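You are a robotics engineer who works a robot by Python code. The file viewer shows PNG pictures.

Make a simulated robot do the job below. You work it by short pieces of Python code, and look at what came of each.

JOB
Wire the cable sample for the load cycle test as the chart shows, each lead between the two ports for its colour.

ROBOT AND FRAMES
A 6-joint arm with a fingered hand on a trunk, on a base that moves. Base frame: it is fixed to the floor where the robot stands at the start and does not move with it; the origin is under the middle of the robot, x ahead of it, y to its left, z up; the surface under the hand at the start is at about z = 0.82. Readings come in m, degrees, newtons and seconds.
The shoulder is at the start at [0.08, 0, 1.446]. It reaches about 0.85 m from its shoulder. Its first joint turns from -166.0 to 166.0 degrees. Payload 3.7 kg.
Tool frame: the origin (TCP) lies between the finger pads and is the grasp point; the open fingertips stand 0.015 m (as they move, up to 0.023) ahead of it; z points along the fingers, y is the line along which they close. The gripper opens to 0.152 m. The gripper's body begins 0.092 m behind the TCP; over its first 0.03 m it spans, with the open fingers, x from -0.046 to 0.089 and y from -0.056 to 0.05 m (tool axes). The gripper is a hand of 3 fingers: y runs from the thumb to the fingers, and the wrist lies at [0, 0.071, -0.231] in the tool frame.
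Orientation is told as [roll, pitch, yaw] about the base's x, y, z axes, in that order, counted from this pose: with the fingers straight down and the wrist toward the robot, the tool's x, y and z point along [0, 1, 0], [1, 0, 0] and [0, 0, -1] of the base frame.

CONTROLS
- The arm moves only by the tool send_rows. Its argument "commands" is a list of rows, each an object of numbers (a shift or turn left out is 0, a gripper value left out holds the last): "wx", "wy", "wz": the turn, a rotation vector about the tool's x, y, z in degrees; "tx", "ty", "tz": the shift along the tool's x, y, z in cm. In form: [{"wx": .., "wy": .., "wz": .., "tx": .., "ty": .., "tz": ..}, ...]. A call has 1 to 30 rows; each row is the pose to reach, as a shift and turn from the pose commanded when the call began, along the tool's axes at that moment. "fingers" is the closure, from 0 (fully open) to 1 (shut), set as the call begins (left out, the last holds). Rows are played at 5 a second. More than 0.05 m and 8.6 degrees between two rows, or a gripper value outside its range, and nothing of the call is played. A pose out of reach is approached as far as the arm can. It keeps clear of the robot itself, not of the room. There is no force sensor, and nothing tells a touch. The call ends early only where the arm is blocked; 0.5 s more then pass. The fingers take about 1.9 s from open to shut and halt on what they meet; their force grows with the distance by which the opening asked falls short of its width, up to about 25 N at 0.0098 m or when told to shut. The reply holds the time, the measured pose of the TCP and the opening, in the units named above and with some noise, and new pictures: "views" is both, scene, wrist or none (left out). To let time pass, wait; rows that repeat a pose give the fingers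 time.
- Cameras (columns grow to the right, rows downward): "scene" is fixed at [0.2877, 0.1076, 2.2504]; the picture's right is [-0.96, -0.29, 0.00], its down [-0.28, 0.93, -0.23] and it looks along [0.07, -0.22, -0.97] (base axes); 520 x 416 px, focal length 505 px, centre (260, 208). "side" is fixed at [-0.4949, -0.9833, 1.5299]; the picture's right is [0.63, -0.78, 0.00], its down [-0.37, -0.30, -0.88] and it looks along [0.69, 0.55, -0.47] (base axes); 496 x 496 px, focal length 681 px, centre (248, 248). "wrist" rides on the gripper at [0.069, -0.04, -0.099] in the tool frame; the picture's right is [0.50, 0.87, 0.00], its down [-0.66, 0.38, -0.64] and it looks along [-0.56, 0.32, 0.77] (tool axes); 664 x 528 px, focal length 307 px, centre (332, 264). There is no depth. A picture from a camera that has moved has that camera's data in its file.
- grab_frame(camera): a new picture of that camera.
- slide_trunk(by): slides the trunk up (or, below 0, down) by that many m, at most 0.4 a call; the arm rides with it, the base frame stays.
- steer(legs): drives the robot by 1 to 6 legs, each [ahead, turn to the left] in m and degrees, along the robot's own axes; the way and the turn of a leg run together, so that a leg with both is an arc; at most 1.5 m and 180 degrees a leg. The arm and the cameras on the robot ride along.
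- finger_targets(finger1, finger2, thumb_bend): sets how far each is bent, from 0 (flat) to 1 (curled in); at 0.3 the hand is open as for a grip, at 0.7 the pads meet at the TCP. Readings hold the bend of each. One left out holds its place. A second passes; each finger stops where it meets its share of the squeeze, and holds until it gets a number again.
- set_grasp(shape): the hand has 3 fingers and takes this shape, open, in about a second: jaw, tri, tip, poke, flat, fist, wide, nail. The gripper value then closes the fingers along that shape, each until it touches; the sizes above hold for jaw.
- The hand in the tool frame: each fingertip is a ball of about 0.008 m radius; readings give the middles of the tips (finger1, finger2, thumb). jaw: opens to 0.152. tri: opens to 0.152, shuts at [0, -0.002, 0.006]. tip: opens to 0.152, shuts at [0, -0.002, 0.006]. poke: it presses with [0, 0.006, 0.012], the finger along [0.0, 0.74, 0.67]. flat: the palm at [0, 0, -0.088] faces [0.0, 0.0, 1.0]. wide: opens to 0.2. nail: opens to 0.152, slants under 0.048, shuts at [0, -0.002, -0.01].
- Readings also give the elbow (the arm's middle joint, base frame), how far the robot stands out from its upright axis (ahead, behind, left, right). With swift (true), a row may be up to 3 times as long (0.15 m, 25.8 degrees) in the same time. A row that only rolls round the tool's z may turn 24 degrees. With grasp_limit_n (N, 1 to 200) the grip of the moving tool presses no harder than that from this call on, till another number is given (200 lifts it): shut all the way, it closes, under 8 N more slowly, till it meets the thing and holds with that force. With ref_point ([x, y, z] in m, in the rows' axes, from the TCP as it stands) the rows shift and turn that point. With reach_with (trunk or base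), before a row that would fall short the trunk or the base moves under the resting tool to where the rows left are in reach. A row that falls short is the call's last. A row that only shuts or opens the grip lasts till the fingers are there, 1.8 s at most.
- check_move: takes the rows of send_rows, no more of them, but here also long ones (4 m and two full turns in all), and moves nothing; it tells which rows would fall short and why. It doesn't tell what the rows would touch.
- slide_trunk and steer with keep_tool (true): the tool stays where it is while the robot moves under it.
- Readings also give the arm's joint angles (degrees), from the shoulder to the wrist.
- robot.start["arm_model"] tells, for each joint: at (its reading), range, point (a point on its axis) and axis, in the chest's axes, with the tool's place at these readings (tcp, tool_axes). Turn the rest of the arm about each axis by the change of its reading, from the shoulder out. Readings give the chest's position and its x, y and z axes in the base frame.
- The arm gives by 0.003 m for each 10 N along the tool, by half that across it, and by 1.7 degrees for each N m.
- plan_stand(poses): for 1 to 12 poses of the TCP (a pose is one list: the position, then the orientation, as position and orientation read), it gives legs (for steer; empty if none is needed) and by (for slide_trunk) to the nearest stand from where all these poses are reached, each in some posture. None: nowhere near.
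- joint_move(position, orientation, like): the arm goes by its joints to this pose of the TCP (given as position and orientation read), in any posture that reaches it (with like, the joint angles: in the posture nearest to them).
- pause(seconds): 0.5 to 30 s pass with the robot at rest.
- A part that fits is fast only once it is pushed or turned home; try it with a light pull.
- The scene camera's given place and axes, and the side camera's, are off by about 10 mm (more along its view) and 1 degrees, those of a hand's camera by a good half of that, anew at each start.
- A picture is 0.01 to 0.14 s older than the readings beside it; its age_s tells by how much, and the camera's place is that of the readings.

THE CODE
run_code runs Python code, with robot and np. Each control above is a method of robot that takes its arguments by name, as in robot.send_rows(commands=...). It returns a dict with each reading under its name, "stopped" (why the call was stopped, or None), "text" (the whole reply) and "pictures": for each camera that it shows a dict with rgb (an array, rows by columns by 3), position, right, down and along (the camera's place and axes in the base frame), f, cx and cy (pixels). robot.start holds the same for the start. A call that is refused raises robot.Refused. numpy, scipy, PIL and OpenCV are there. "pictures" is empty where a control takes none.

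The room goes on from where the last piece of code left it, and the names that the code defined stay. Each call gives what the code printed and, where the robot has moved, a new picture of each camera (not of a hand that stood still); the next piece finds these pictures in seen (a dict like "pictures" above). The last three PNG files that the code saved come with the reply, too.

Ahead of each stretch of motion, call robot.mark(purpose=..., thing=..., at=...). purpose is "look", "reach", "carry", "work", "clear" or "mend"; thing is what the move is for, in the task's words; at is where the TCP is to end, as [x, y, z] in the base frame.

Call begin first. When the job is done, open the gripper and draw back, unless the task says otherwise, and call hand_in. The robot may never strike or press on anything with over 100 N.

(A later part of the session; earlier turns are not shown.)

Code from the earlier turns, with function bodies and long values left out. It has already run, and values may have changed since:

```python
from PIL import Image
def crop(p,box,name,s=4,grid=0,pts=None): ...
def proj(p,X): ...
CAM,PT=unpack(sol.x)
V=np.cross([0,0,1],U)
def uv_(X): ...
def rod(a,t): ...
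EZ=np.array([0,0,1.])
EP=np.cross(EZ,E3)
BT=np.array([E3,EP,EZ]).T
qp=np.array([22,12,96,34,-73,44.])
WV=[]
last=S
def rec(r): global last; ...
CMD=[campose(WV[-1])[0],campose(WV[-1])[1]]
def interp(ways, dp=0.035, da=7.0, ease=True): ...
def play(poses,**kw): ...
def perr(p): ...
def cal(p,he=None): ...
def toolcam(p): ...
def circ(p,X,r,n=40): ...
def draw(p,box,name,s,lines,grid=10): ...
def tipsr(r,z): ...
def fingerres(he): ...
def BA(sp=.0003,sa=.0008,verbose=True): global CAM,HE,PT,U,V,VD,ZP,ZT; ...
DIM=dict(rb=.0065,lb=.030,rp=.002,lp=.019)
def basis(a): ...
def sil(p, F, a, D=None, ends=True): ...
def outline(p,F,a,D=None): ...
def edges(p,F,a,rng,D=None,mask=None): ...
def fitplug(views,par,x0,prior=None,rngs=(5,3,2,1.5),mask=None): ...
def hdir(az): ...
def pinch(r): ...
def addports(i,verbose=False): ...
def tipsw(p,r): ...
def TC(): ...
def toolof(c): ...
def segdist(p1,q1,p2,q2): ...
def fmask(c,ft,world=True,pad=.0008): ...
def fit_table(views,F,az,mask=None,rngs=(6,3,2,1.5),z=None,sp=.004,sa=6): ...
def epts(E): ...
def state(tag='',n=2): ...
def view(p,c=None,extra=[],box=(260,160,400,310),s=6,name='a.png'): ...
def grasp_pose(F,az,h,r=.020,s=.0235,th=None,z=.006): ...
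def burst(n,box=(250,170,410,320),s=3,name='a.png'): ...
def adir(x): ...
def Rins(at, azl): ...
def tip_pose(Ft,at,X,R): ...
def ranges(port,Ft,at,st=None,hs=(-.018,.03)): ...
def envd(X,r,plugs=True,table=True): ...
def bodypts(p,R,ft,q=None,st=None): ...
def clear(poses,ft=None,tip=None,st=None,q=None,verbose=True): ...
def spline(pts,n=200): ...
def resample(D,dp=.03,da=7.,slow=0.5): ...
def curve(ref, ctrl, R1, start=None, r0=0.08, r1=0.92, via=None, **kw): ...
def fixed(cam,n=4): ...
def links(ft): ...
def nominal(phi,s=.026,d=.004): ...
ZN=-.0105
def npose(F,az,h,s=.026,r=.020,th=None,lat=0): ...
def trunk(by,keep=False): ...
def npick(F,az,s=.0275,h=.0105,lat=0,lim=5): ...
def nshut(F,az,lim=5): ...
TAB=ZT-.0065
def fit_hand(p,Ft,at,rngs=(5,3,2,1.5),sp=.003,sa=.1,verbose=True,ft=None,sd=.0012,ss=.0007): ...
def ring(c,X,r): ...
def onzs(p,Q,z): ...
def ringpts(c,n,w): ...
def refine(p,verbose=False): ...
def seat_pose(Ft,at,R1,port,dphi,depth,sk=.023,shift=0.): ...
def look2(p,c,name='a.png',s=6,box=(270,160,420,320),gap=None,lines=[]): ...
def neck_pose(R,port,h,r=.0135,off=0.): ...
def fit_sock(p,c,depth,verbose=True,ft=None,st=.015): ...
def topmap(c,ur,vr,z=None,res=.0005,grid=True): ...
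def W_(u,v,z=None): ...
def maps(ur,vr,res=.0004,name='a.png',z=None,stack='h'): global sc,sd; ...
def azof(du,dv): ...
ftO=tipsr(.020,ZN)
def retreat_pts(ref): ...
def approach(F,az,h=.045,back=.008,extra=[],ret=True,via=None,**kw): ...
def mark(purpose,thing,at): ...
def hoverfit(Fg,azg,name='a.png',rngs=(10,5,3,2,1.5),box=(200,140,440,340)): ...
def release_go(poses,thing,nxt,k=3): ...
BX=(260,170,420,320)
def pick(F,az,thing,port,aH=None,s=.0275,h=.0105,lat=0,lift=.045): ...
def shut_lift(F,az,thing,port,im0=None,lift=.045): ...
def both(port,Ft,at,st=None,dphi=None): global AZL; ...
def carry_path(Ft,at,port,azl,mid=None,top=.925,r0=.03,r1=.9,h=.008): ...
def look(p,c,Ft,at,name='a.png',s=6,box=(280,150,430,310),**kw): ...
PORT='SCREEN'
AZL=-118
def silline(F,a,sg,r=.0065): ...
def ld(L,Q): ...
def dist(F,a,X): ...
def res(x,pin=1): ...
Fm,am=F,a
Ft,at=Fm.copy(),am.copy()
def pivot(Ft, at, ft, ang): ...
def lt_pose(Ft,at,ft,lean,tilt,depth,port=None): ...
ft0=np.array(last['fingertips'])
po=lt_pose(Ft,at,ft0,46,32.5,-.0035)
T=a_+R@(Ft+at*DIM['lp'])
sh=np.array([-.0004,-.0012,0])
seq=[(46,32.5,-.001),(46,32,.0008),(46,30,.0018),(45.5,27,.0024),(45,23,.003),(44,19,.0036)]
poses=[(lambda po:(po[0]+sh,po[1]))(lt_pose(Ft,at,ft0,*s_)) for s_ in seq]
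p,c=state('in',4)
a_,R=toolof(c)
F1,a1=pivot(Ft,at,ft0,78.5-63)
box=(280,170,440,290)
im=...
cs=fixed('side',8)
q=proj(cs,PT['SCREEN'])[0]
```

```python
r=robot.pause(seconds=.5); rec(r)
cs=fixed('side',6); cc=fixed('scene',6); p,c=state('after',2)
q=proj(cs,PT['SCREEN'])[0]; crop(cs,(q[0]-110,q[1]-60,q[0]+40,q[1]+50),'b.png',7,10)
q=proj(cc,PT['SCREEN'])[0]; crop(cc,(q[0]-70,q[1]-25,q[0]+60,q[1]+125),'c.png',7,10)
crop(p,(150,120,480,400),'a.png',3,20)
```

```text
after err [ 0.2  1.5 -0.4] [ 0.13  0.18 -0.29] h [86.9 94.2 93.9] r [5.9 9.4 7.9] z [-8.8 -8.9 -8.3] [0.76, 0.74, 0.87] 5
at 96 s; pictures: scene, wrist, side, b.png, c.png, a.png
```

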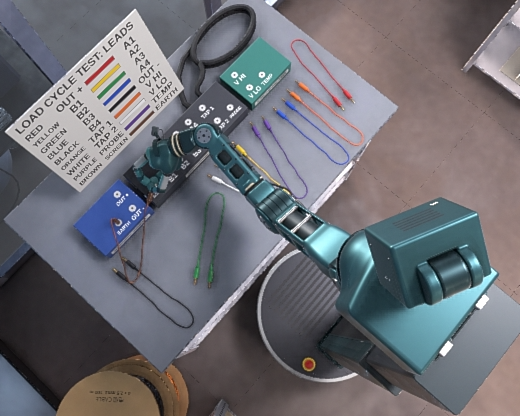

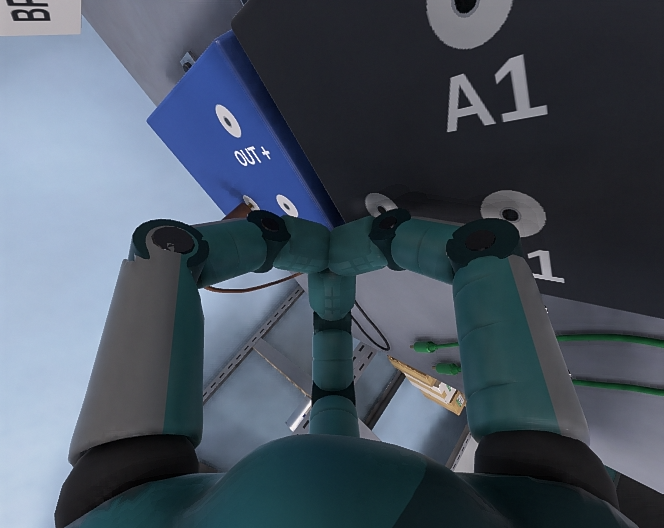

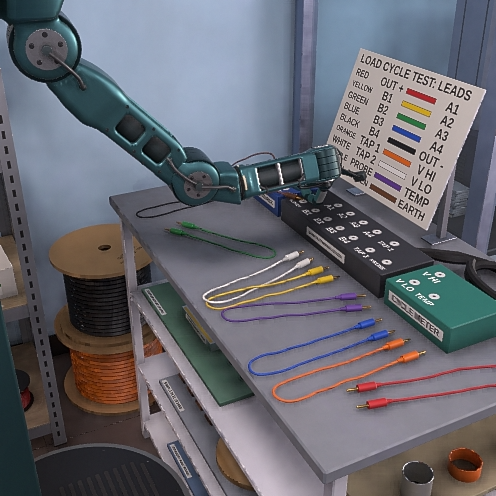

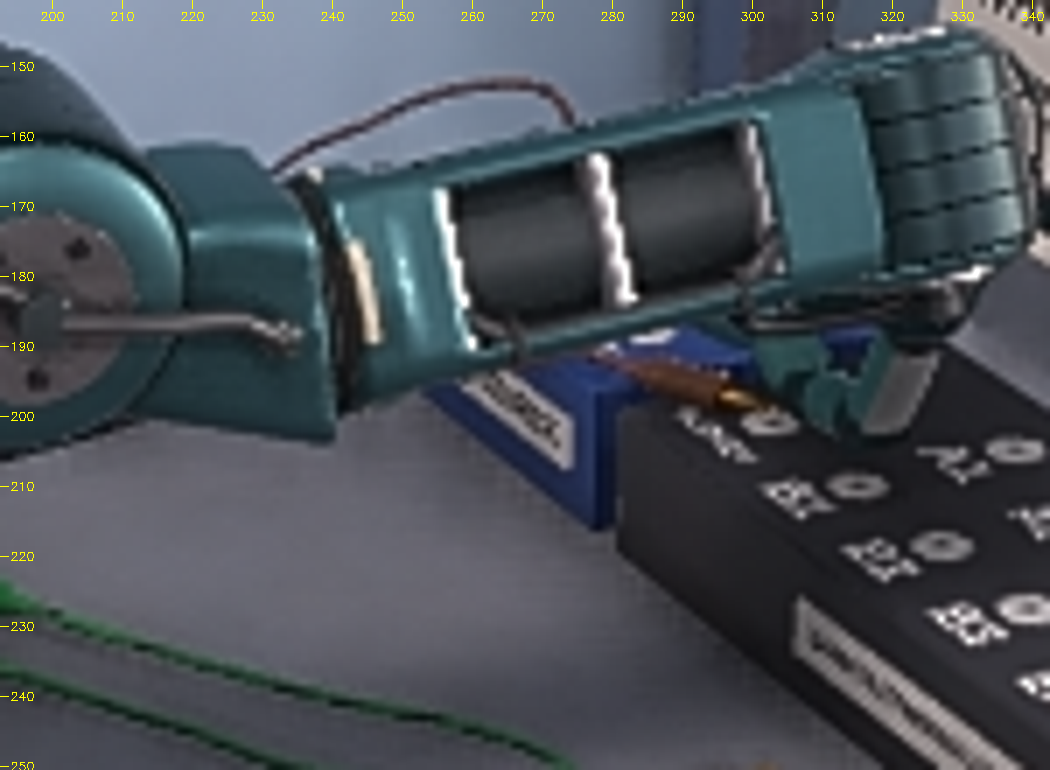

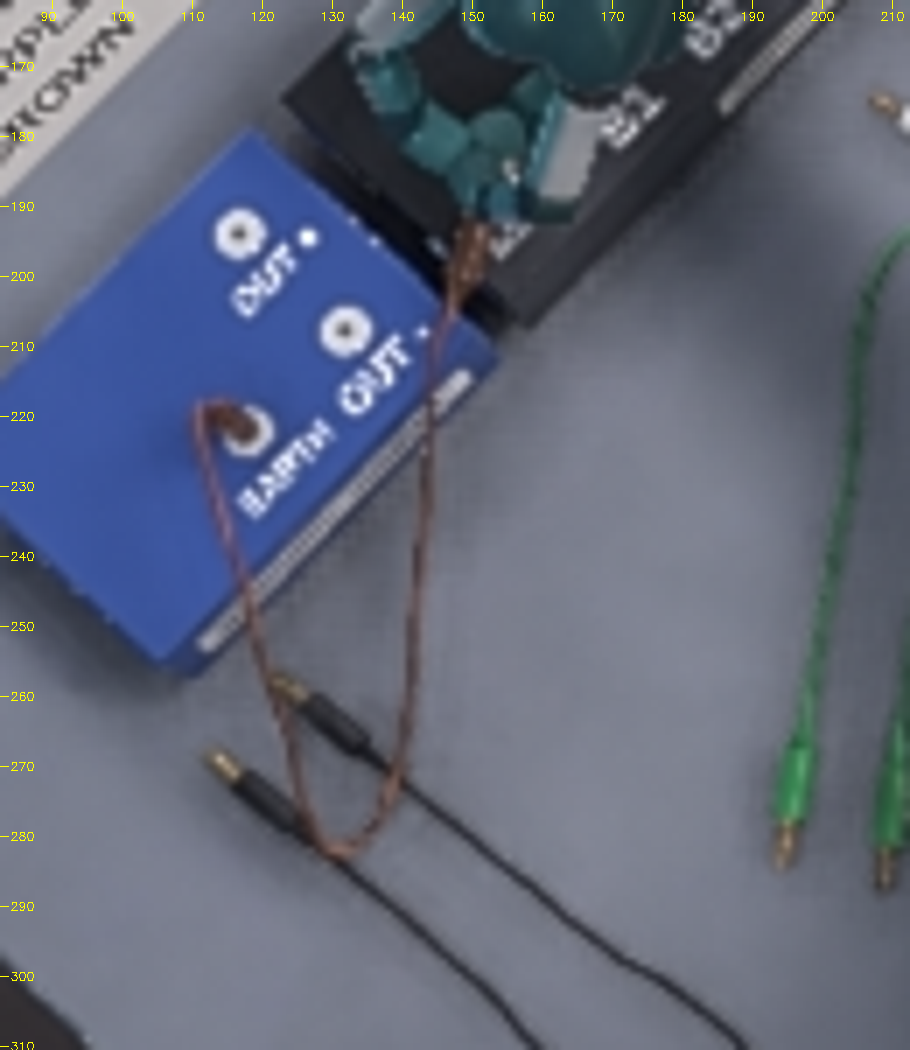

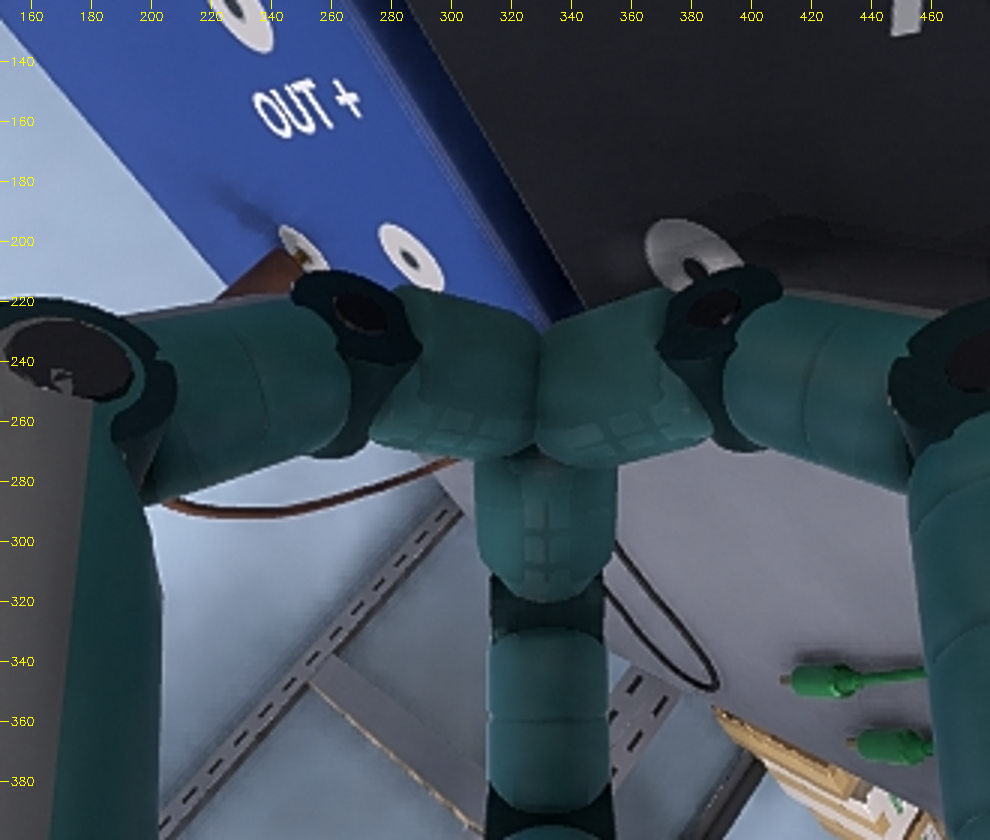

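```python
for i,p_ in enumerate(WV):
    r_=p_['r']; ft=np.array(r_['fingertips']); a_,R=toolof(cal(p_)); 
    print(i,p_.get('tag'),round(r_.get('time',0),1),'tilt',round(np.degrees(np.arccos(-R[2,2])),1),'h',(((ft@R.T+a_)[:,2]-TAB)*1000).round(1),'r',(np.hypot(ft[:,0],ft[:,1])*1000).round(1),'z',(ft[:,2]*1000).round(1),r_['bend'],r_.get('opening'))
```

```text
code79:4: RuntimeWarning: invalid value encountered in arccos
  print(i,p_.get('tag'),round(r_.get('time',0),1),'tilt',round(np.degrees(np.arccos(-R[2,2])),1),'h',(((ft@R.T+a_)[:,2]-TAB)*1000).round(1),'r',(np.hypot(ft[:,0],ft[:,1])*1000).round(1),'z',(ft[:,2]*1000).round(1),r_['bend'],r_.get('opening'))
0 start 0.0 tilt nan h [96.7 96.9 97.3] r [84.  84.8 83.9] z [6.5 6.2 6. ] [0.3, 0.3, 0.3] None
1 after steer 1.8 tilt 0.0 h [97.8 98.1 98.3] r [84.  84.8 83.9] z [6.5 6.2 6. ] [0.3, 0.3, 0.3] None
2 high 4.8 tilt 59.9 h [287.9 257.7 257.5] r [23.3 23.1 22.7] z [5.2 6.1 5.5] [0.62, 0.62, 0.62] None
3 hover 7.6 tilt 60.1 h [98.6 68.4 68.2] r [23.3 23.1 22.7] z [5.2 6.1 5.5] [0.62, 0.62, 0.62] None
4 pre brown1 8.9 tilt 58.1 h [41.7 15.1 15. ] r [20.9 21.  20.5] z [6.2 5.7 6.3] [0.64, 0.64, 0.63] None
5 down brown1 9.6 tilt 58.0 h [37.4 10.8 10.7] r [20.9 21.  20.5] z [6.2 5.7 6.3] [0.64, 0.64, 0.63] None
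6 press 10.4 tilt 58.2 h [36.2 10.2  9.1] r [20.9 19.8 20.3] z [6.2 5.8 6.6] [0.64, 0.64, 0.63] None
7 closed 11.2 tilt 58.1 h [27.4 10.1  9.5] r [12.6 15.4 15.1] z [6.3 7.2 7.3] [0.68, 0.66, 0.67] None
8 lifted 13.3 tilt 58.0 h [80.  72.9 73.9] r [5.  8.1 6.4] z [6.3 5.3 5.3] [0.71, 0.7, 0.7] None
9 closed 15.6 tilt 58.0 h [27.8 10.2 11. ] r [12.7 14.7 13.9] z [5.7 6.4 5.8] [0.68, 0.67, 0.66] None
10 eased 17.9 tilt 58.1 h [31.8 10.3  9.4] r [15.4 17.4 20.1] z [4.4 6.4 5.7] [0.67, 0.65, 0.64] None
11 pinched 19.6 tilt 58.0 h [29.8 12.   9.6] r [15.4  9.4 18.7] z [4.4 4.8 2.8] [0.67, 0.7, 0.62] None
12 settled 21.2 tilt 58.0 h [28.3  7.8  9.9] r [15.4 16.1 11.8] z [4.4 5.5 7.1] [0.67, 0.66, 0.69] None
13 lift 22.7 tilt 57.9 h [57.8 42.2 39.4] r [15.4  6.5 11.8] z [4.4 4.3 7.1] [0.67, 0.71, 0.69] None
14 nail open 24.6 tilt 39.9 h [135.8  57.3  58.2] r [82.  81.3 79.6] z [8.6 8.4 7.8] [0.31, 0.31, 0.33] None
15 nail .84 27.6 tilt 39.9 h [82.8 63.6 62.7] r [19.6 19.5 22. ] z [-11.4 -10.6 -10.8] [0.71, 0.71, 0.54] None
16 nail down 29.1 tilt 35.0 h [29.1 12.3 10.6] r [20.4 19.5 20.2] z [-10.3 -10.6  -9.4] [0.7, 0.7, 0.56] None
17 nail shut 31.2 tilt 35.2 h [20.   9.3  9.2] r [ 8.3 14.5 13.9] z [-10.9  -9.   -8.5] [0.75, 0.72, 0.6] None
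18 jaw open 38.0 tilt 60.0 h [154.8  48.1  47.5] r [81.8 81.7 83.3] z [6.1 6.9 6.5] [0.31, 0.31, 0.33] None
19 down 41.3 tilt 60.2 h [34.2  9.   9.3] r [19.2 18.5 18.8] z [5.4 5.4 4.7] [0.64, 0.65, 0.64] None
20 shut 42.6 tilt 60.3 h [22.1  9.4 10.2] r [ 6.3 16.3 15.6] z [6.1 4.6 6.1] [0.71, 0.66, 0.66] None
21 lift 43.7 tilt 60.1 h [40.7 31.1 32.1] r [ 4.5 12.9 10.7] z [6.2 6.1 6.7] [0.71, 0.68, 0.69] None
22 down 44.8 tilt 60.2 h [35.9  9.9  9.3] r [20.3 19.6 19.7] z [6. 6. 6.] [0.64, 0.64, 0.63] None
23 shut 46.6 tilt 60.1 h [30.3  9.5 11.3] r [14.5 18.5 12.6] z [6.  7.1 7.9] [0.67, 0.65, 0.7] None
24 lift 47.4 tilt 60.1 h [41.1 20.3 24.2] r [14.5 18.5 10.6] z [6.  7.1 7.1] [0.67, 0.65, 0.7] None
25 held 47.9 tilt 60.2 h [41.2 20.4 24.2] r [14.5 18.5 10.6] z [6.  7.1 7.1] [0.67, 0.65, 0.7] None
26 over EARTH 52.2 tilt 29.3 h [ 98.3 108.  108. ] r [14.5 15.8  8.3] z [6.  5.8 5.7] [0.67, 0.66, 0.7] None
27 hover 58.0 tilt 36.8 h [61.9 43.8 43.3] r [20.2 19.7 20.8] z [-10.4 -10.2 -10.2] [0.7, 0.7, 0.55] None
28 down 59.2 tilt 37.0 h [29.6 11.4 10.9] r [20.2 19.7 20.8] z [-10.4 -10.2 -10.2] [0.7, 0.7, 0.55] None
29 shut 60.3 tilt 37.1 h [22.7 12.2 11.3] r [10.2 15.3 14.9] z [-10.7 -10.3  -9.6] [0.74, 0.72, 0.59] None
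30 lift 61.8 tilt 36.9 h [68.7 57.5 58.1] r [ 9.4 13.7 14.2] z [-10.3  -8.8  -9.4] [0.74, 0.72, 0.59] None
31 held 61.8 tilt 36.9 h [68.7 57.5 58.1] r [ 9.4 13.7 14.2] z [-10.3  -8.8  -9.4] [0.74, 0.72, 0.59] None
32 held 62.3 tilt 36.9 h [68.7 57.5 58.1] r [ 9.4 13.7 14.2] z [-10.3  -8.8  -9.4] [0.74, 0.72, 0.59] None
33 over EARTH 66.7 tilt 51.8 h [ 92.1 107.1 106.2] r [10.7 14.9 14.2] z [ -9.3 -10.   -9.4] [0.74, 0.72, 0.59] None
34 entered 67.9 tilt 49.2 h [80.5 95.3 93.8] r [10.7 14.9 14.2] z [ -9.3 -10.   -9.4] [0.74, 0.72, 0.59] None
35 straighten 1 69.1 tilt 38.5 h [80.5 89.5 88.3] r [ 8.6 14.9 14.1] z [-11.9 -10.   -9.4] [0.76, 0.72, 0.59] None
36 straighten 2 70.1 tilt 27.6 h [83.3 88.4 88.3] r [ 8.6 14.8 14.1] z [-11.9  -8.7  -9.4] [0.75, 0.72, 0.59] None
37 push 71.0 tilt 25.2 h [77.3 83.5 81.7] r [ 7.6 15.1 14.1] z [-11.4 -10.9  -9.4] [0.76, 0.72, 0.59] None
38 push 2 72.3 tilt 22.6 h [79.9 78.8 78.9] r [ 4.8 15.2 14.1] z [-15.6  -9.   -9.4] [0.78, 0.72, 0.59] None
39 neck 73.4 tilt 22.2 h [88.  99.  98.8] r [18.6 19.8 18.6] z [ -9.8  -9.9 -10.2] [0.7, 0.7, 0.56] None
40 neck push 75.9 tilt 22.4 h [79.3 86.3 84.6] r [12.8 15.  14. ] z [-10.3  -9.3  -8.2] [0.73, 0.72, 0.59] None
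41 full push 77.5 tilt 22.4 h [77.8 82.5 81.7] r [ 9.8 13.8 12.7] z [-11.5  -9.9  -9.3] [0.74, 0.73, 0.6] None
42 pull 79.0 tilt 22.2 h [80.8 87.4 85.4] r [10.5 14.8 14. ] z [-9.7 -9.1 -7.7] [0.74, 0.72, 0.6] None
43 released 80.1 tilt 12.8 h [137.4 142.8 143.5] r [19.6 20.  20.2] z [-10.4  -9.4  -9.6] [0.7, 0.7, 0.55] None
44 hover 82.3 tilt 37.0 h [66.3 47.6 47.8] r [19.6 20.  20.2] z [-10.4  -9.4  -9.6] [0.7, 0.7, 0.55] None
45 down 83.6 tilt 37.0 h [29.9 13.2 11.3] r [19.6 20.6 20.2] z [-10.4 -11.4  -9.6] [0.7, 0.7, 0.55] None
46 shut 84.7 tilt 36.9 h [22.7 12.  12.9] r [ 8.6 16.5 14.6] z [-10.2 -10.  -10.4] [0.75, 0.71, 0.59] None
47 lift 85.9 tilt 37.1 h [63.1 54.1 55.2] r [ 3.6 16.5 13. ] z [-11.7 -10.   -9.3] [0.77, 0.71, 0.6] None
48 over SCREEN 89.6 tilt 52.2 h [103.8 106.8 109.6] r [ 2.  15.9 13. ] z [-13.   -8.6  -9.3] [0.78, 0.72, 0.6] None
49 hover2 89.6 tilt 52.2 h [103.8 106.8 109.6] r [ 2.  15.9 13. ] z [-13.   -8.6  -9.3] [0.78, 0.72, 0.6] None
50 over 90.8 tilt 46.1 h [ 95.8  98.9 100. ] r [ 2.  15.9 13. ] z [-13.   -8.6  -9.3] [0.78, 0.72, 0.6] None
51 in 93.0 tilt 44.0 h [90.5 96.1 95.9] r [ 3.9 16.2 13. ] z [-12.3  -9.7  -9.3] [0.78, 0.72, 0.6] None
52 after 95.6 tilt 44.0 h [86.4 93.7 93.4] r [5.9 9.4 7.9] z [-8.8 -8.9 -8.3] [0.76, 0.74, 0.87] None
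at 96 s; pictures: none, as the robot has not moved
```

```python
def dir5(az,el): return hdir(az)*np.cos(np.radians(el))+EZ*np.sin(np.radians(el))
Fg=PT['SCREEN']-hdir(-78)*.018+[0,0,.0065]
par=lambda x:(x[:3],dir5(x[3],x[4])); x0=np.r_[Fg,-78,0]
a_,R=toolof(c)
mk=lambda P,uv: False
qs=proj(cs,PT['SCREEN'])[0]; qc=proj(cc,PT['SCREEN'])[0]
def showfit(F,a):
    i1=draw(cs,(qs[0]-30,qs[1]-18,qs[0]+10,qs[1]+12),None,18,outline(cs,F,a)); i2=draw(cc,(qc[0]-15,qc[1]-5,qc[0]+15,qc[1]+25),None,18,outline(cc,F,a))
    Image.fromarray(np.hstack([i1,i2])).save('b.png')
showfit(Fg,hdir(-78))
for az in (-70,-78,-86):
    g=npose(Fg,az,ZP-TAB+.0105,th=34); print(az,end=' '); clear([g],ft=ftO,q=qp)
print(ftO)
```

```text
-70 rows 1 ik err 0.0 margin 38.7 at 0 maxdq 0 | [('f3', 'box', -2, 0), ('f2', 'box', 1, 0), ('f1', 'box', 18, 0), ('f3', 'plug EARTH', 27, 0), ('f2', 'table', 54, 0), ('f3', 'table', 54, 0), ('palm', 'box', 57, 0)]
-78 rows 1 ik err 0.0 margin 40.6 at 0 maxdq 0 | [('f3', 'box', -2, 0), ('f2', 'box', 1, 0), ('f1', 'box', 18, 0), ('f3', 'plug EARTH', 24, 0), ('palm', 'plug EARTH', 53, 0), ('f2', 'table', 54, 0), ('f3', 'table', 54, 0)]
-86 rows 1 ik err 0.0 margin 35.6 at 0 maxdq 0 | [('f3', 'box', -2, 0), ('f2', 'box', 0, 0), ('f1', 'box', 18, 0), ('f3', 'plug EARTH', 26, 0), ('palm', 'plug EARTH', 46, 0), ('f2', 'table', 54, 0), ('f3', 'table', 54, 0)]
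[[ 0.0173  0.01   -0.0105]
 [-0.0173  0.01   -0.0105]
 [ 0.     -0.02   -0.0105]]
at 96 s; pictures: b.png
```

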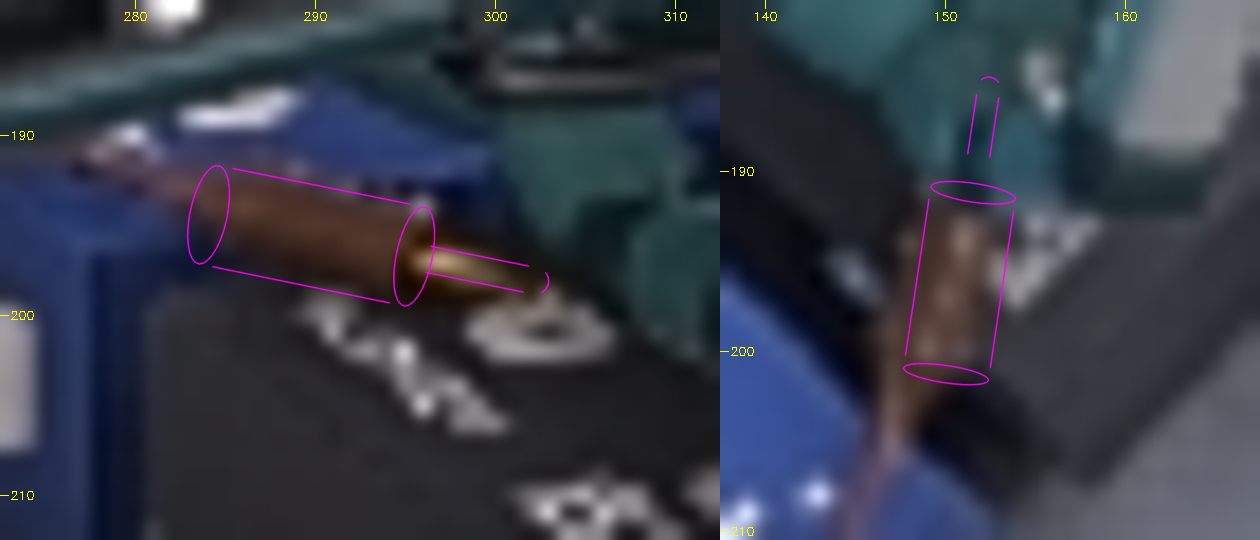

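```python
THN=34.
Fg=PT['SCREEN']-hdir(-81)*.018+[0,0,.0065]; azg=-81
HB=ZP-TAB
g=npose(Fg-hdir(azg)*.004,azg,HB+.045); ref=ZN*EZ; t0=CMD[0]+CMD[1]@ref; t1=g[0]+g[1]@ref
poses=curve(ref,[t0+[0,0,.012],(t0+t1)/2+[0,0,.022],t1],g[1],r0=.05,r1=.98,dp=.035,da=7.8)
o,b=clear(poses,ft=ftO); print(uv_(t0),t0[2],uv_(t1),t1[2]); print(o[[0,len(o)//2,-1]].round(0))
```

```text
rows 12 ik err 0.0 margin 27.1 at 2 maxdq 7.1 | [('f1', 'box', 6, 0), ('f3', 'plug EARTH', 29, 11), ('f3', 'box', 33, 11), ('f2', 'box', 34, 11), ('cam', 'chart', 57, 0), ('f1', 'table', 62, 0), ('palm', 'box', 71, 0)]
[-0.054   0.0018] 0.9128064393740637 [-0.0882 -0.0217] 0.9265919826056713
[[  6.  36.  63.  64. -64. 143.   0.  29.]
 [ -9.  36.  81.  24. -79. 141.   0.  31.]
 [-25.  35.  81.  -5. -80. 131.   0.  35.]]
at 96 s; pictures: none, as the robot has not moved
```

```python
poses=curve(ref,[t0+[0,0,.022],(t0+t1)/2+[0,0,.028],t1],g[1],r0=.02,r1=.98,dp=.035,da=7.8)
clear([tuple(CMD)],ft=ftO); o,b=clear(poses,ft=ftO)
mark('mend','brown lead plug that slipped onto the box',poses[-1][0])
r=play(poses,fingers=.84,grasp_limit_n=200)
p,c=state('hover',3)
cs=fixed('side',6); cc=fixed('scene',6)
x0=np.r_[Fg,azg,-3]; par=lambda x:(x[:3],dir5(x[3],x[4]))
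x,s,E=fitplug([c],par,x0,prior=lambda x:(x-x0)/[.004,.004,.001,6,5],mask=fmask(c,last['fingertips'],pad=.0003),rngs=(8,5,3,2,1.5)); F,a=par(x)
print(F,uv_(F),F[2]-ZP,x[3:],len(E[0]),(np.abs(s.fun)<1.2).sum())
view(p,extra=outline(c,F,a)+epts(E),box=(220,140,440,340),s=5,name='a.png'); showfit(F,a)
```

```text
rows 1 ik err 0.0 margin 29.7 at 0 maxdq 0 | [('f1', 'box', 1, 0), ('f2', 'box', 33, 0), ('f3', 'box', 35, 0), ('cam', 'chart', 54, 0), ('f1', 'table', 56, 0), ('cam', 'box', 63, 0), ('palm', 'box', 64, 0)]
rows 12 ik err 0.0 margin 26.5 at 2 maxdq 7.0 | [('f1', 'box', 7, 0), ('f3', 'plug EARTH', 29, 11), ('f3', 'box', 33, 11), ('f2', 'box', 34, 11), ('cam', 'chart', 57, 0), ('f1', 'table', 63, 0), ('palm', 'box', 72, 0)]
hover err [ 0.5  1.7 -0.2] [0.05 0.02 0.03] h [117.4  99.5 100.4] r [20.8 20.9 20.3] z [-10.1  -9.5 -10.1] [0.7, 0.69, 0.55] 13
[ 0.6884 -0.1477  0.8819] [-0.0699 -0.0094] 0.005919945338915267 [-87.8259  -0.104 ] 55 56
at 98 s; pictures: scene, wrist, side, a.png, b.png
```

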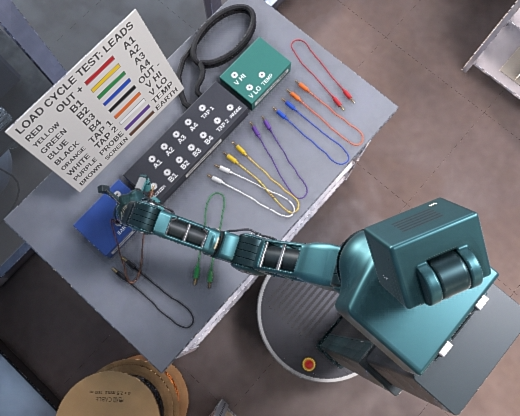

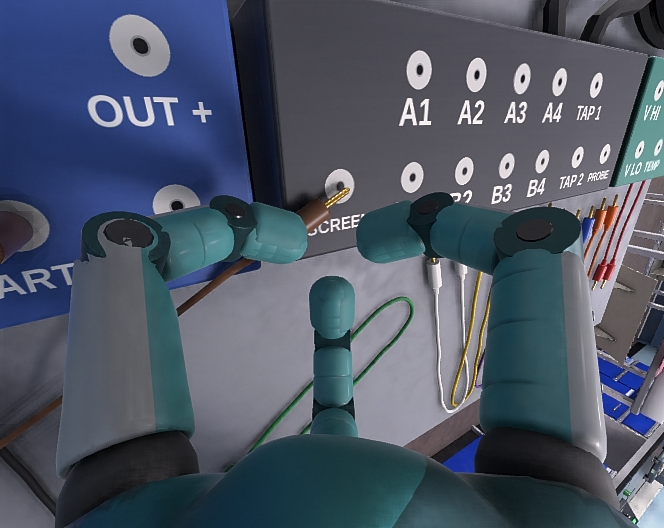

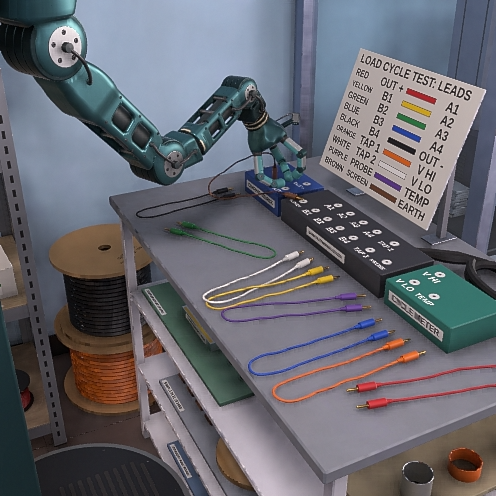

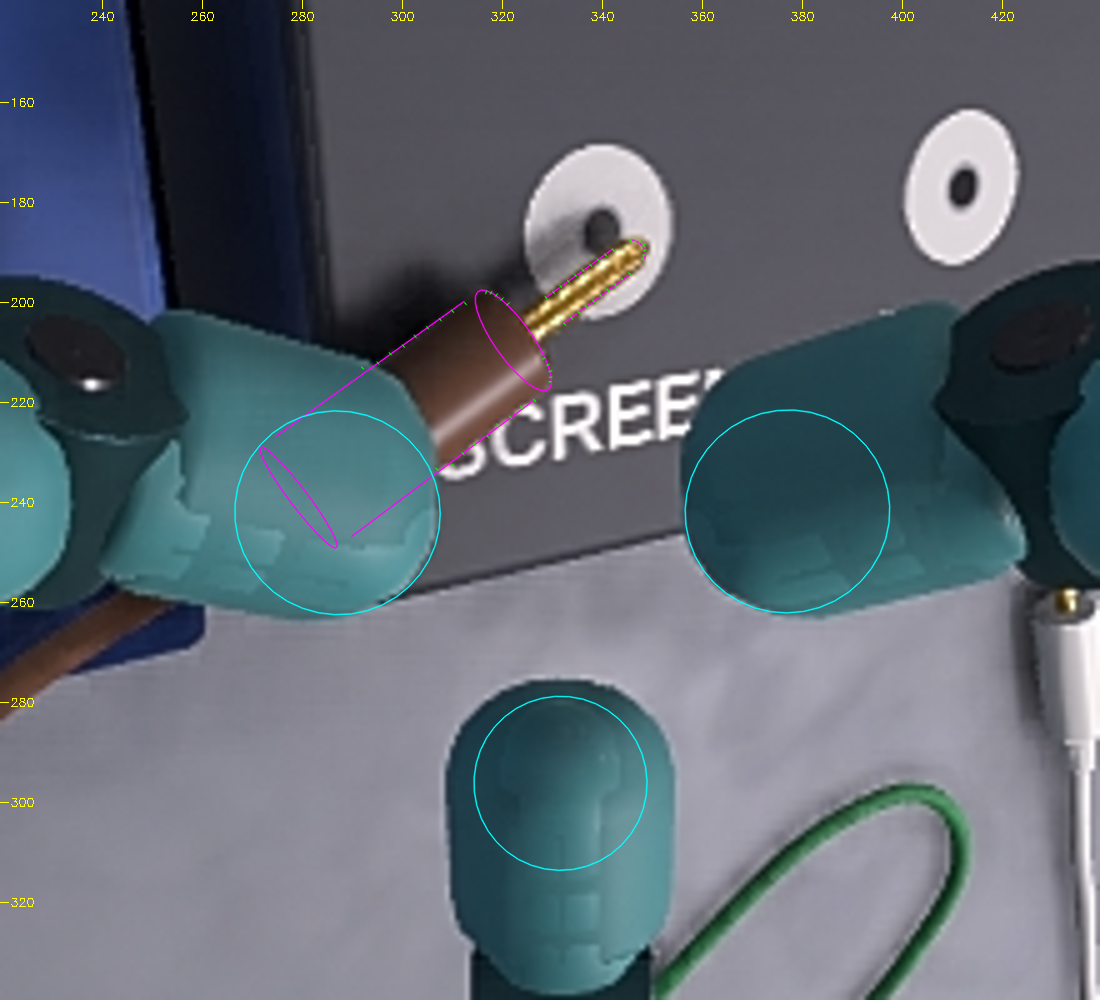

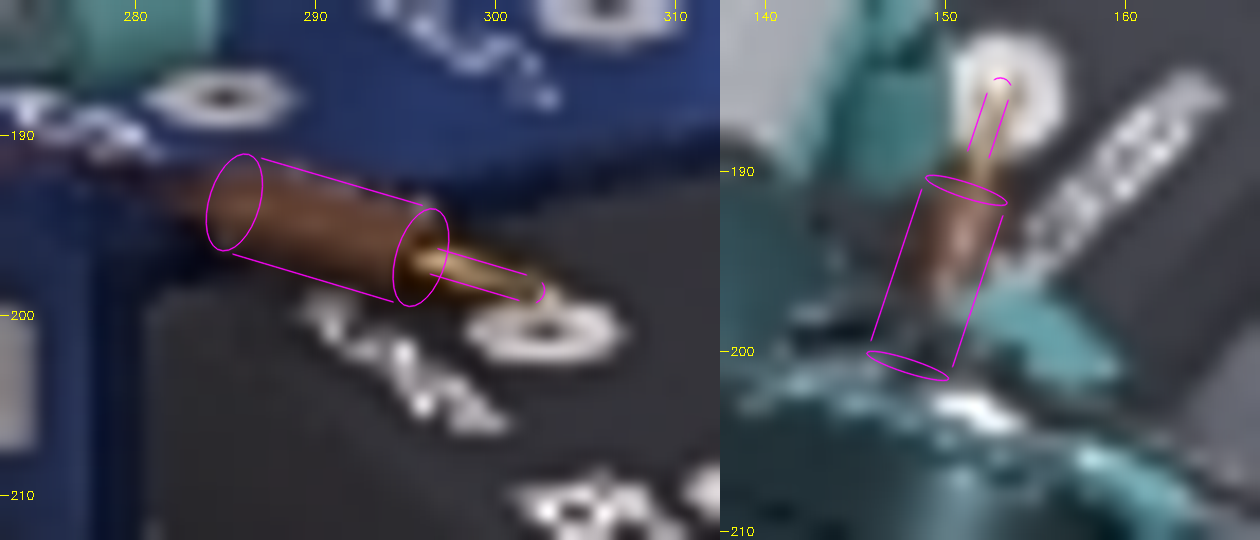

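```python
OFF=toolof(c)[0]-CMD[0]; print(OFF)
def cm(po): return (po[0]-OFF,po[1])+tuple(po[2:])
def fit_flat(c,F,az,zs,rngs=(6,3,2,1.5),sp=.003,sa=5):
    F,az,s_,E=fit_table([c],F,az,mask=fmask(c,last['fingertips'],pad=.0003),rngs=rngs,sp=sp,sa=sa,z=zs+.0063); return F,az,E
def inhand(F,a,ft=None):
    ft=np.array(last['fingertips'] if ft is None else ft); m=(ft[1]+ft[2])/2; w=m-F; off=w-(w@a)*a; b=a@BT
    n=np.cross(a,EP); n*=np.sign(n@EZ)/np.linalg.norm(n)
    return 'phi %.1f yaw %.1f s %.1f d %.1f lat %.1f'%(np.degrees(np.arctan2(b[0],b[2])),np.degrees(np.arcsin(b[1])),-w@a*1000,-off@n*1000,-off@EP*1000)
def pick2(F,az,thing,port,zs=TAB,aH=None,s=.026,h=.0105,lat=0,lift=.04,f=.95,press=.002,purpose='reach',lim=5):
    aH=az if aH is None else aH; FH=F-hdir(az)*s+hdir(aH)*s; z=zs-TAB
    g=cm(npose(FH,aH,z+h,s)); up=cm(npose(FH,aH,z+h+.013,s,lat=lat))
    mark(purpose,thing,g[0])
    poses=interp([(up[0],up[1],.014),(g[0],g[1],.0065)]); clear(poses)
    r=play(poses); p0,c0=state('down',1)
    F,az,E=fit_flat(c0,F,az,zs); a,R=toolof(c0); print('down',inhand(R.T@(F-a),R.T@hdir(az)))
    im0=view(p0,extra=outline(c0,F,hdir(az)),box=BX,s=4,name=None)
    hh=(np.array(last['fingertips'])@R.T+a)[1:,2]-zs
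    if hh.max()>.0138: Image.fromarray(im0).save('a.png'); print('TIPS HIGH'); return None
    r=play([(CMD[0]+[0,0,-press],CMD[1])]*3,fingers=f,grasp_limit_n=lim); p,c=state('shut',1); a,R=toolof(c)
    F,az,E=fit_flat(c,F,az,zs,rngs=(8,4,2,1.5)); Ft,at=R.T@(F-a),R.T@hdir(az); print('shut',inhand(Ft,at))
    im1=view(p,extra=outline(TC(),Ft,at)+epts(E),box=BX,s=4,name=None)
    if not lift: Image.fromarray(np.hstack([im0,im1])).save('a.png'); return Ft,at
    mark('carry',thing,PT[port]+[0,0,.03])
    r=play(interp([(CMD[0]+[0,0,.016],CMD[1],.008),(CMD[0]+[0,0,lift],CMD[1],.016)])); p,c=state('lift',3)
    Ft,at,E=fit_hand(p,Ft,at); print('lift',inhand(Ft,at))
    im2=view(p,extra=outline(TC(),Ft,at)+epts(E),box=BX,s=4,name=None); Image.fromarray(np.hstack([im0,im1,im2])).save('a.png')
    return Ft,at
res_=pick2(F,x[3],'brown lead plug','SCREEN',zs=ZP-.0003,lift=.018,purpose='mend')
if res_: Ft,at=res_
```

```text
[ 0.0005  0.0017 -0.0002]
rows 4 ik err 0.0 margin 33.6 at 3 maxdq 3.9 | [('f3', 'box', -2, 3), ('f2', 'box', -2, 3), ('f1', 'box', 18, 3), ('f3', 'plug EARTH', 27, 0), ('palm', 'plug EARTH', 44, 3), ('f2', 'table', 53, 3), ('f3', 'table', 54, 3)]
down err [-0.2  1.1 -0.2] [-0.03  0.09  0.28] h [82.7 64.8 65.2] r [20.8 20.9 19.9] z [-10.1  -9.5  -9.8] [0.7, 0.69, 0.56] 13
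down phi 56.0 yaw 0.1 s 25.4 d 3.3 lat -1.1
shut err [-0.2  1.2  0.3] [0.08 0.01 0.31] h [78.7 65.2 65.4] r [13.9 14.8 13.6] z [-11.8  -9.5  -9.8] [0.73, 0.72, 0.59] 13
shut phi 56.1 yaw 0.1 s 23.3 d 3.6 lat -0.6
lift err [ 0.3  0.8 -0.5] [ 0.09  0.02 -0.12] h [95.1 82.4 82.6] r [11.7 14.8 13.6] z [-12.3  -9.5  -9.8] [0.74, 0.72, 0.59] 12
hand F [10.7  0.7  6.3] tip [26.4  0.7 16.6] phi,yaw [56.8  0.2] s 23.6 d 3.6 dist [np.float64(16.1), np.float64(12.9), np.float64(12.8)] n 46 sd [0.2 0.1 0.3 0.6 0.4]
lift phi 56.8 yaw 0.2 s 23.6 d 3.6 lat -0.1
at 102 s; pictures: scene, wrist, side, a.png
```

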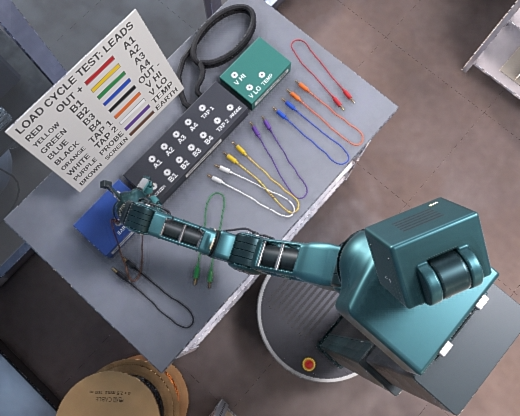

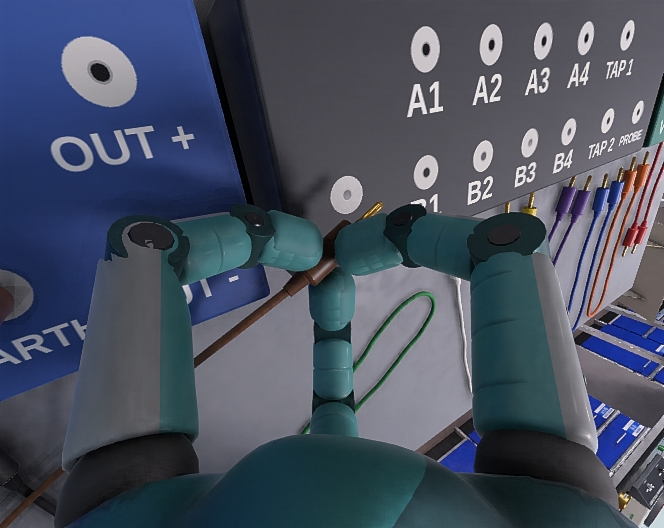

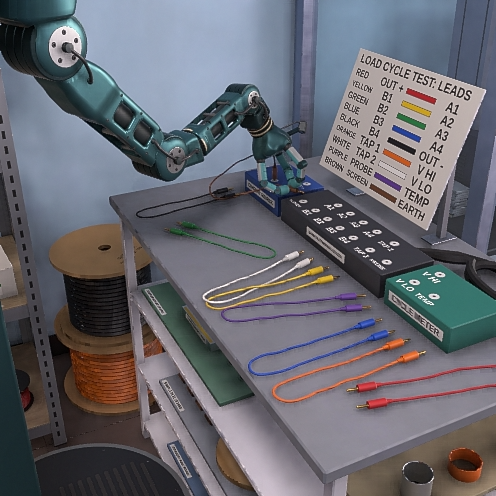

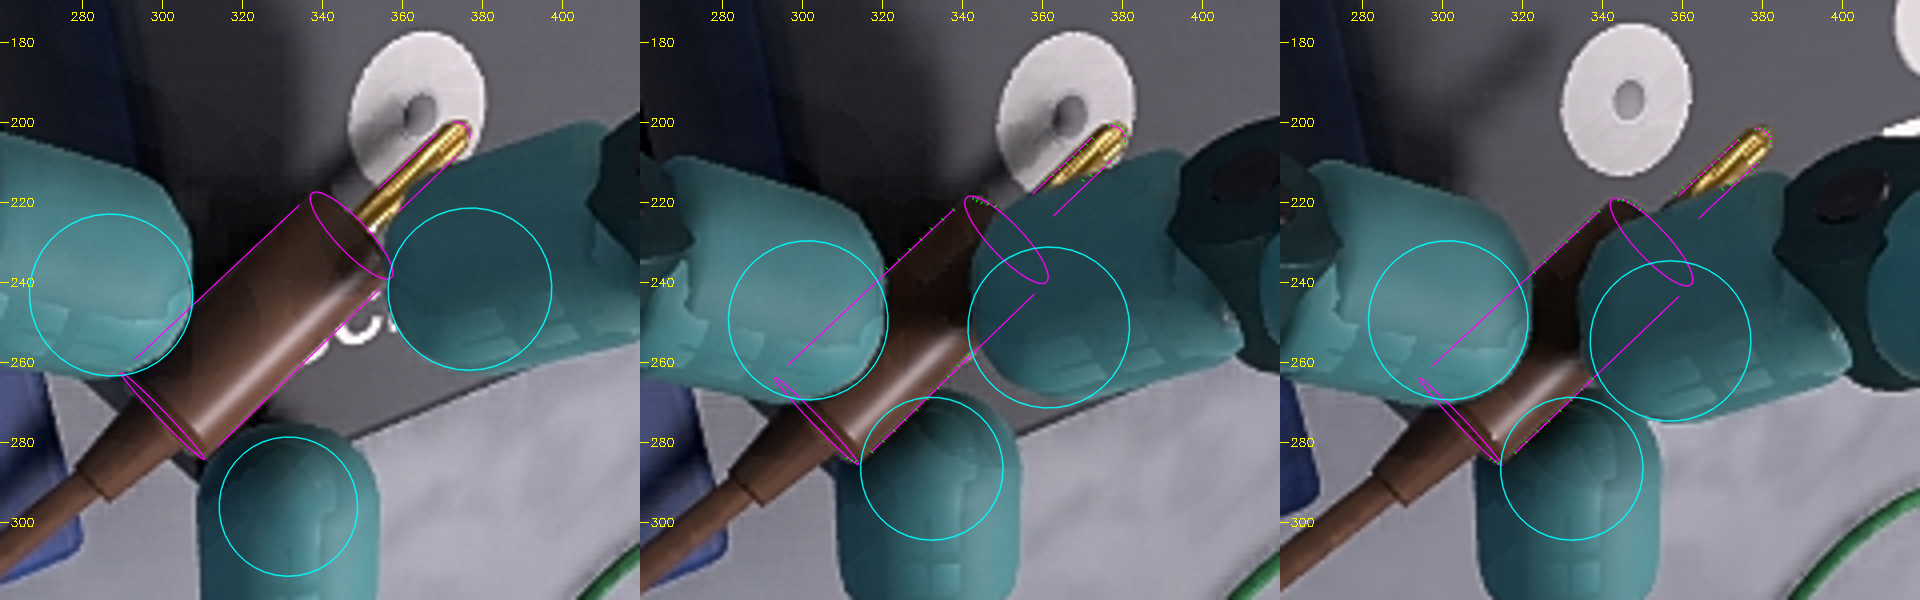

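```python
def carry2(Ft,at,port,azl,lean,ctrl=None,top=.925,r0=.03,r1=.9,h=.008,verbose=True,**kw):
    global AZL,PORT
    AZL=azl; PORT=port; phi=np.degrees(np.arccos(at[2])); ft=np.array(last['fingertips']); lean=min(lean,phi)
    po=cm(lt_pose(Ft,at,ft,lean,phi-lean,-h)); tip=Ft+at*DIM['lp']; t0=CMD[0]+CMD[1]@tip; X=po[0]+po[1]@tip
    if ctrl is None: ctrl=[t0+[0,0,.04]-V*.003,(t0+X)/2*[1,1,0]+[0,0,top]-V*.015,X+[0,0,.03]]
    poses=curve(tip,list(ctrl)+[X],po[1],r0=r0,r1=r1,**kw); o,b=clear(poses,tip=tip,verbose=verbose); return poses,o
tip=Ft+at*DIM['lp']; t0=CMD[0]+CMD[1]@tip
poses,o=carry2(Ft,at,'SCREEN',-112,50,ctrl=[(t0+PT['SCREEN'])/2*[1,1,0]+[0,0,ZP+.02]],r0=0,r1=1,da=7.8)
ft0=np.array(last['fingertips'])
for s_ in [(50,6.8,.001),(49,6,.004),(47,4,.006),(44,1,.009),(40,0,.011),(37,0,.014),(36,0,.018)]:
    print(s_,end=' '); clear([lt_pose(Ft,at,ft0,*s_)],q=o[-1,:6])
```

```text
rows 13 ik err 0.0 margin 24.9 at 7 maxdq 7.5 | [('tip', 'box', 6, 12), ('f1', 'box', 13, 12), ('f2', 'box', 18, 0), ('f3', 'box', 19, 0), ('f3', 'plug EARTH', 36, 0), ('cam', 'chart', 45, 12), ('cam', 'box', 56, 12)]
(50, 6.8, 0.001) rows 1 ik err 0.0 margin 35.0 at 0 maxdq 0 | [('f1', 'box', 4, 0), ('f2', 'box', 32, 0), ('f3', 'box', 32, 0), ('cam', 'chart', 42, 0), ('cam', 'box', 46, 0), ('palm', 'box', 56, 0), ('f1', 'table', 60, 0)]
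(49, 6, 0.004) rows 1 ik err 0.0 margin 34.9 at 0 maxdq 0 | [('f1', 'box', 2, 0), ('f2', 'box', 29, 0), ('f3', 'box', 29, 0), ('cam', 'chart', 42, 0), ('cam', 'box', 46, 0), ('palm', 'box', 54, 0), ('f1', 'table', 58, 0)]
(47, 4, 0.006) rows 1 ik err 0.0 margin 33.6 at 0 maxdq 0 | [('f1', 'box', 1, 0), ('f2', 'box', 27, 0), ('f3', 'box', 27, 0), ('cam', 'chart', 43, 0), ('cam', 'box', 48, 0), ('palm', 'box', 55, 0), ('f1', 'table', 57, 0)]
(44, 1, 0.009) rows 1 ik err 0.0 margin 32.0 at 0 maxdq 0 | [('f1', 'box', 0, 0), ('f2', 'box', 24, 0), ('f3', 'box', 24, 0), ('cam', 'chart', 44, 0), ('cam', 'box', 51, 0), ('f1', 'table', 56, 0), ('palm', 'box', 57, 0)]
(40, 0, 0.011) rows 1 ik err 0.0 margin 29.3 at 0 maxdq 0 | [('f1', 'box', 1, 0), ('f2', 'box', 22, 0), ('f3', 'box', 22, 0), ('cam', 'chart', 46, 0), ('cam', 'box', 56, 0), ('f1', 'table', 57, 0), ('palm', 'box', 60, 0)]
(37, 0, 0.014) rows 1 ik err 0.0 margin 27.8 at 0 maxdq 0 | [('f1', 'box', 0, 0), ('f2', 'box', 19, 0), ('f3', 'box', 19, 0), ('cam', 'chart', 47, 0), ('f1', 'table', 56, 0), ('cam', 'box', 59, 0), ('palm', 'box', 61, 0)]
(36, 0, 0.018) rows 1 ik err 0.0 margin 28.0 at 0 maxdq 0 | [('f1', 'box', -3, 0), ('f2', 'box', 15, 0), ('f3', 'box', 15, 0), ('cam', 'chart', 46, 0), ('f1', 'table', 52, 0), ('cam', 'box', 57, 0), ('palm', 'box', 58, 0)]
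at 102 s; pictures: none, as the robot has not moved
```

```python
poses,o=carry2(Ft,at,'SCREEN',-112,47,ctrl=[(t0+PT['SCREEN'])/2*[1,1,0]+[0,0,ZP+.018]],r0=0,r1=1,da=7.8,h=.006)
mark('carry','brown lead plug into SCREEN',poses[-1][0])
r=play(poses); p,c=state('over',3); Ft,at=look(p,c,Ft,at); print(inhand(Ft,at))
```

```text
rows 12 ik err 0.0 margin 24.5 at 7 maxdq 7.8 | [('tip', 'box', 4, 11), ('f1', 'box', 13, 11), ('f2', 'box', 18, 0), ('f3', 'box', 19, 0), ('f3', 'plug EARTH', 36, 0), ('cam', 'chart', 47, 11), ('cam', 'box', 59, 11)]
over err [0.  1.4 0. ] [ 0.13 -0.17 -0.07] h [ 91.1 104.  104.3] r [12.3 14.8 13.6] z [-11.2  -9.5  -9.8] [0.74, 0.72, 0.59] 5
hand F [11.1 -0.3  5.9] tip [27.1 -0.7 15.5] phi,yaw [58.8 -1.3] s 23.5 d 3.9 dist [np.float64(15.3), np.float64(13.4), np.float64(12.5)] n 48 sd [0.3 0.2 0.6 0.9 0.7]
tip-hole mm [ 0.5 -1.9  6.4] axis [-0.052 -0.196 -0.979] [('OUT+', 60), ('OUT-', 60), ('SCREEN', 52), ('B1', 42), ('A1', 26)] [0.1 0.1 0.2]
phi 58.8 yaw -1.3 s 23.5 d 3.9 lat -0.5
at 104 s; pictures: scene, wrist, side, a.png
```

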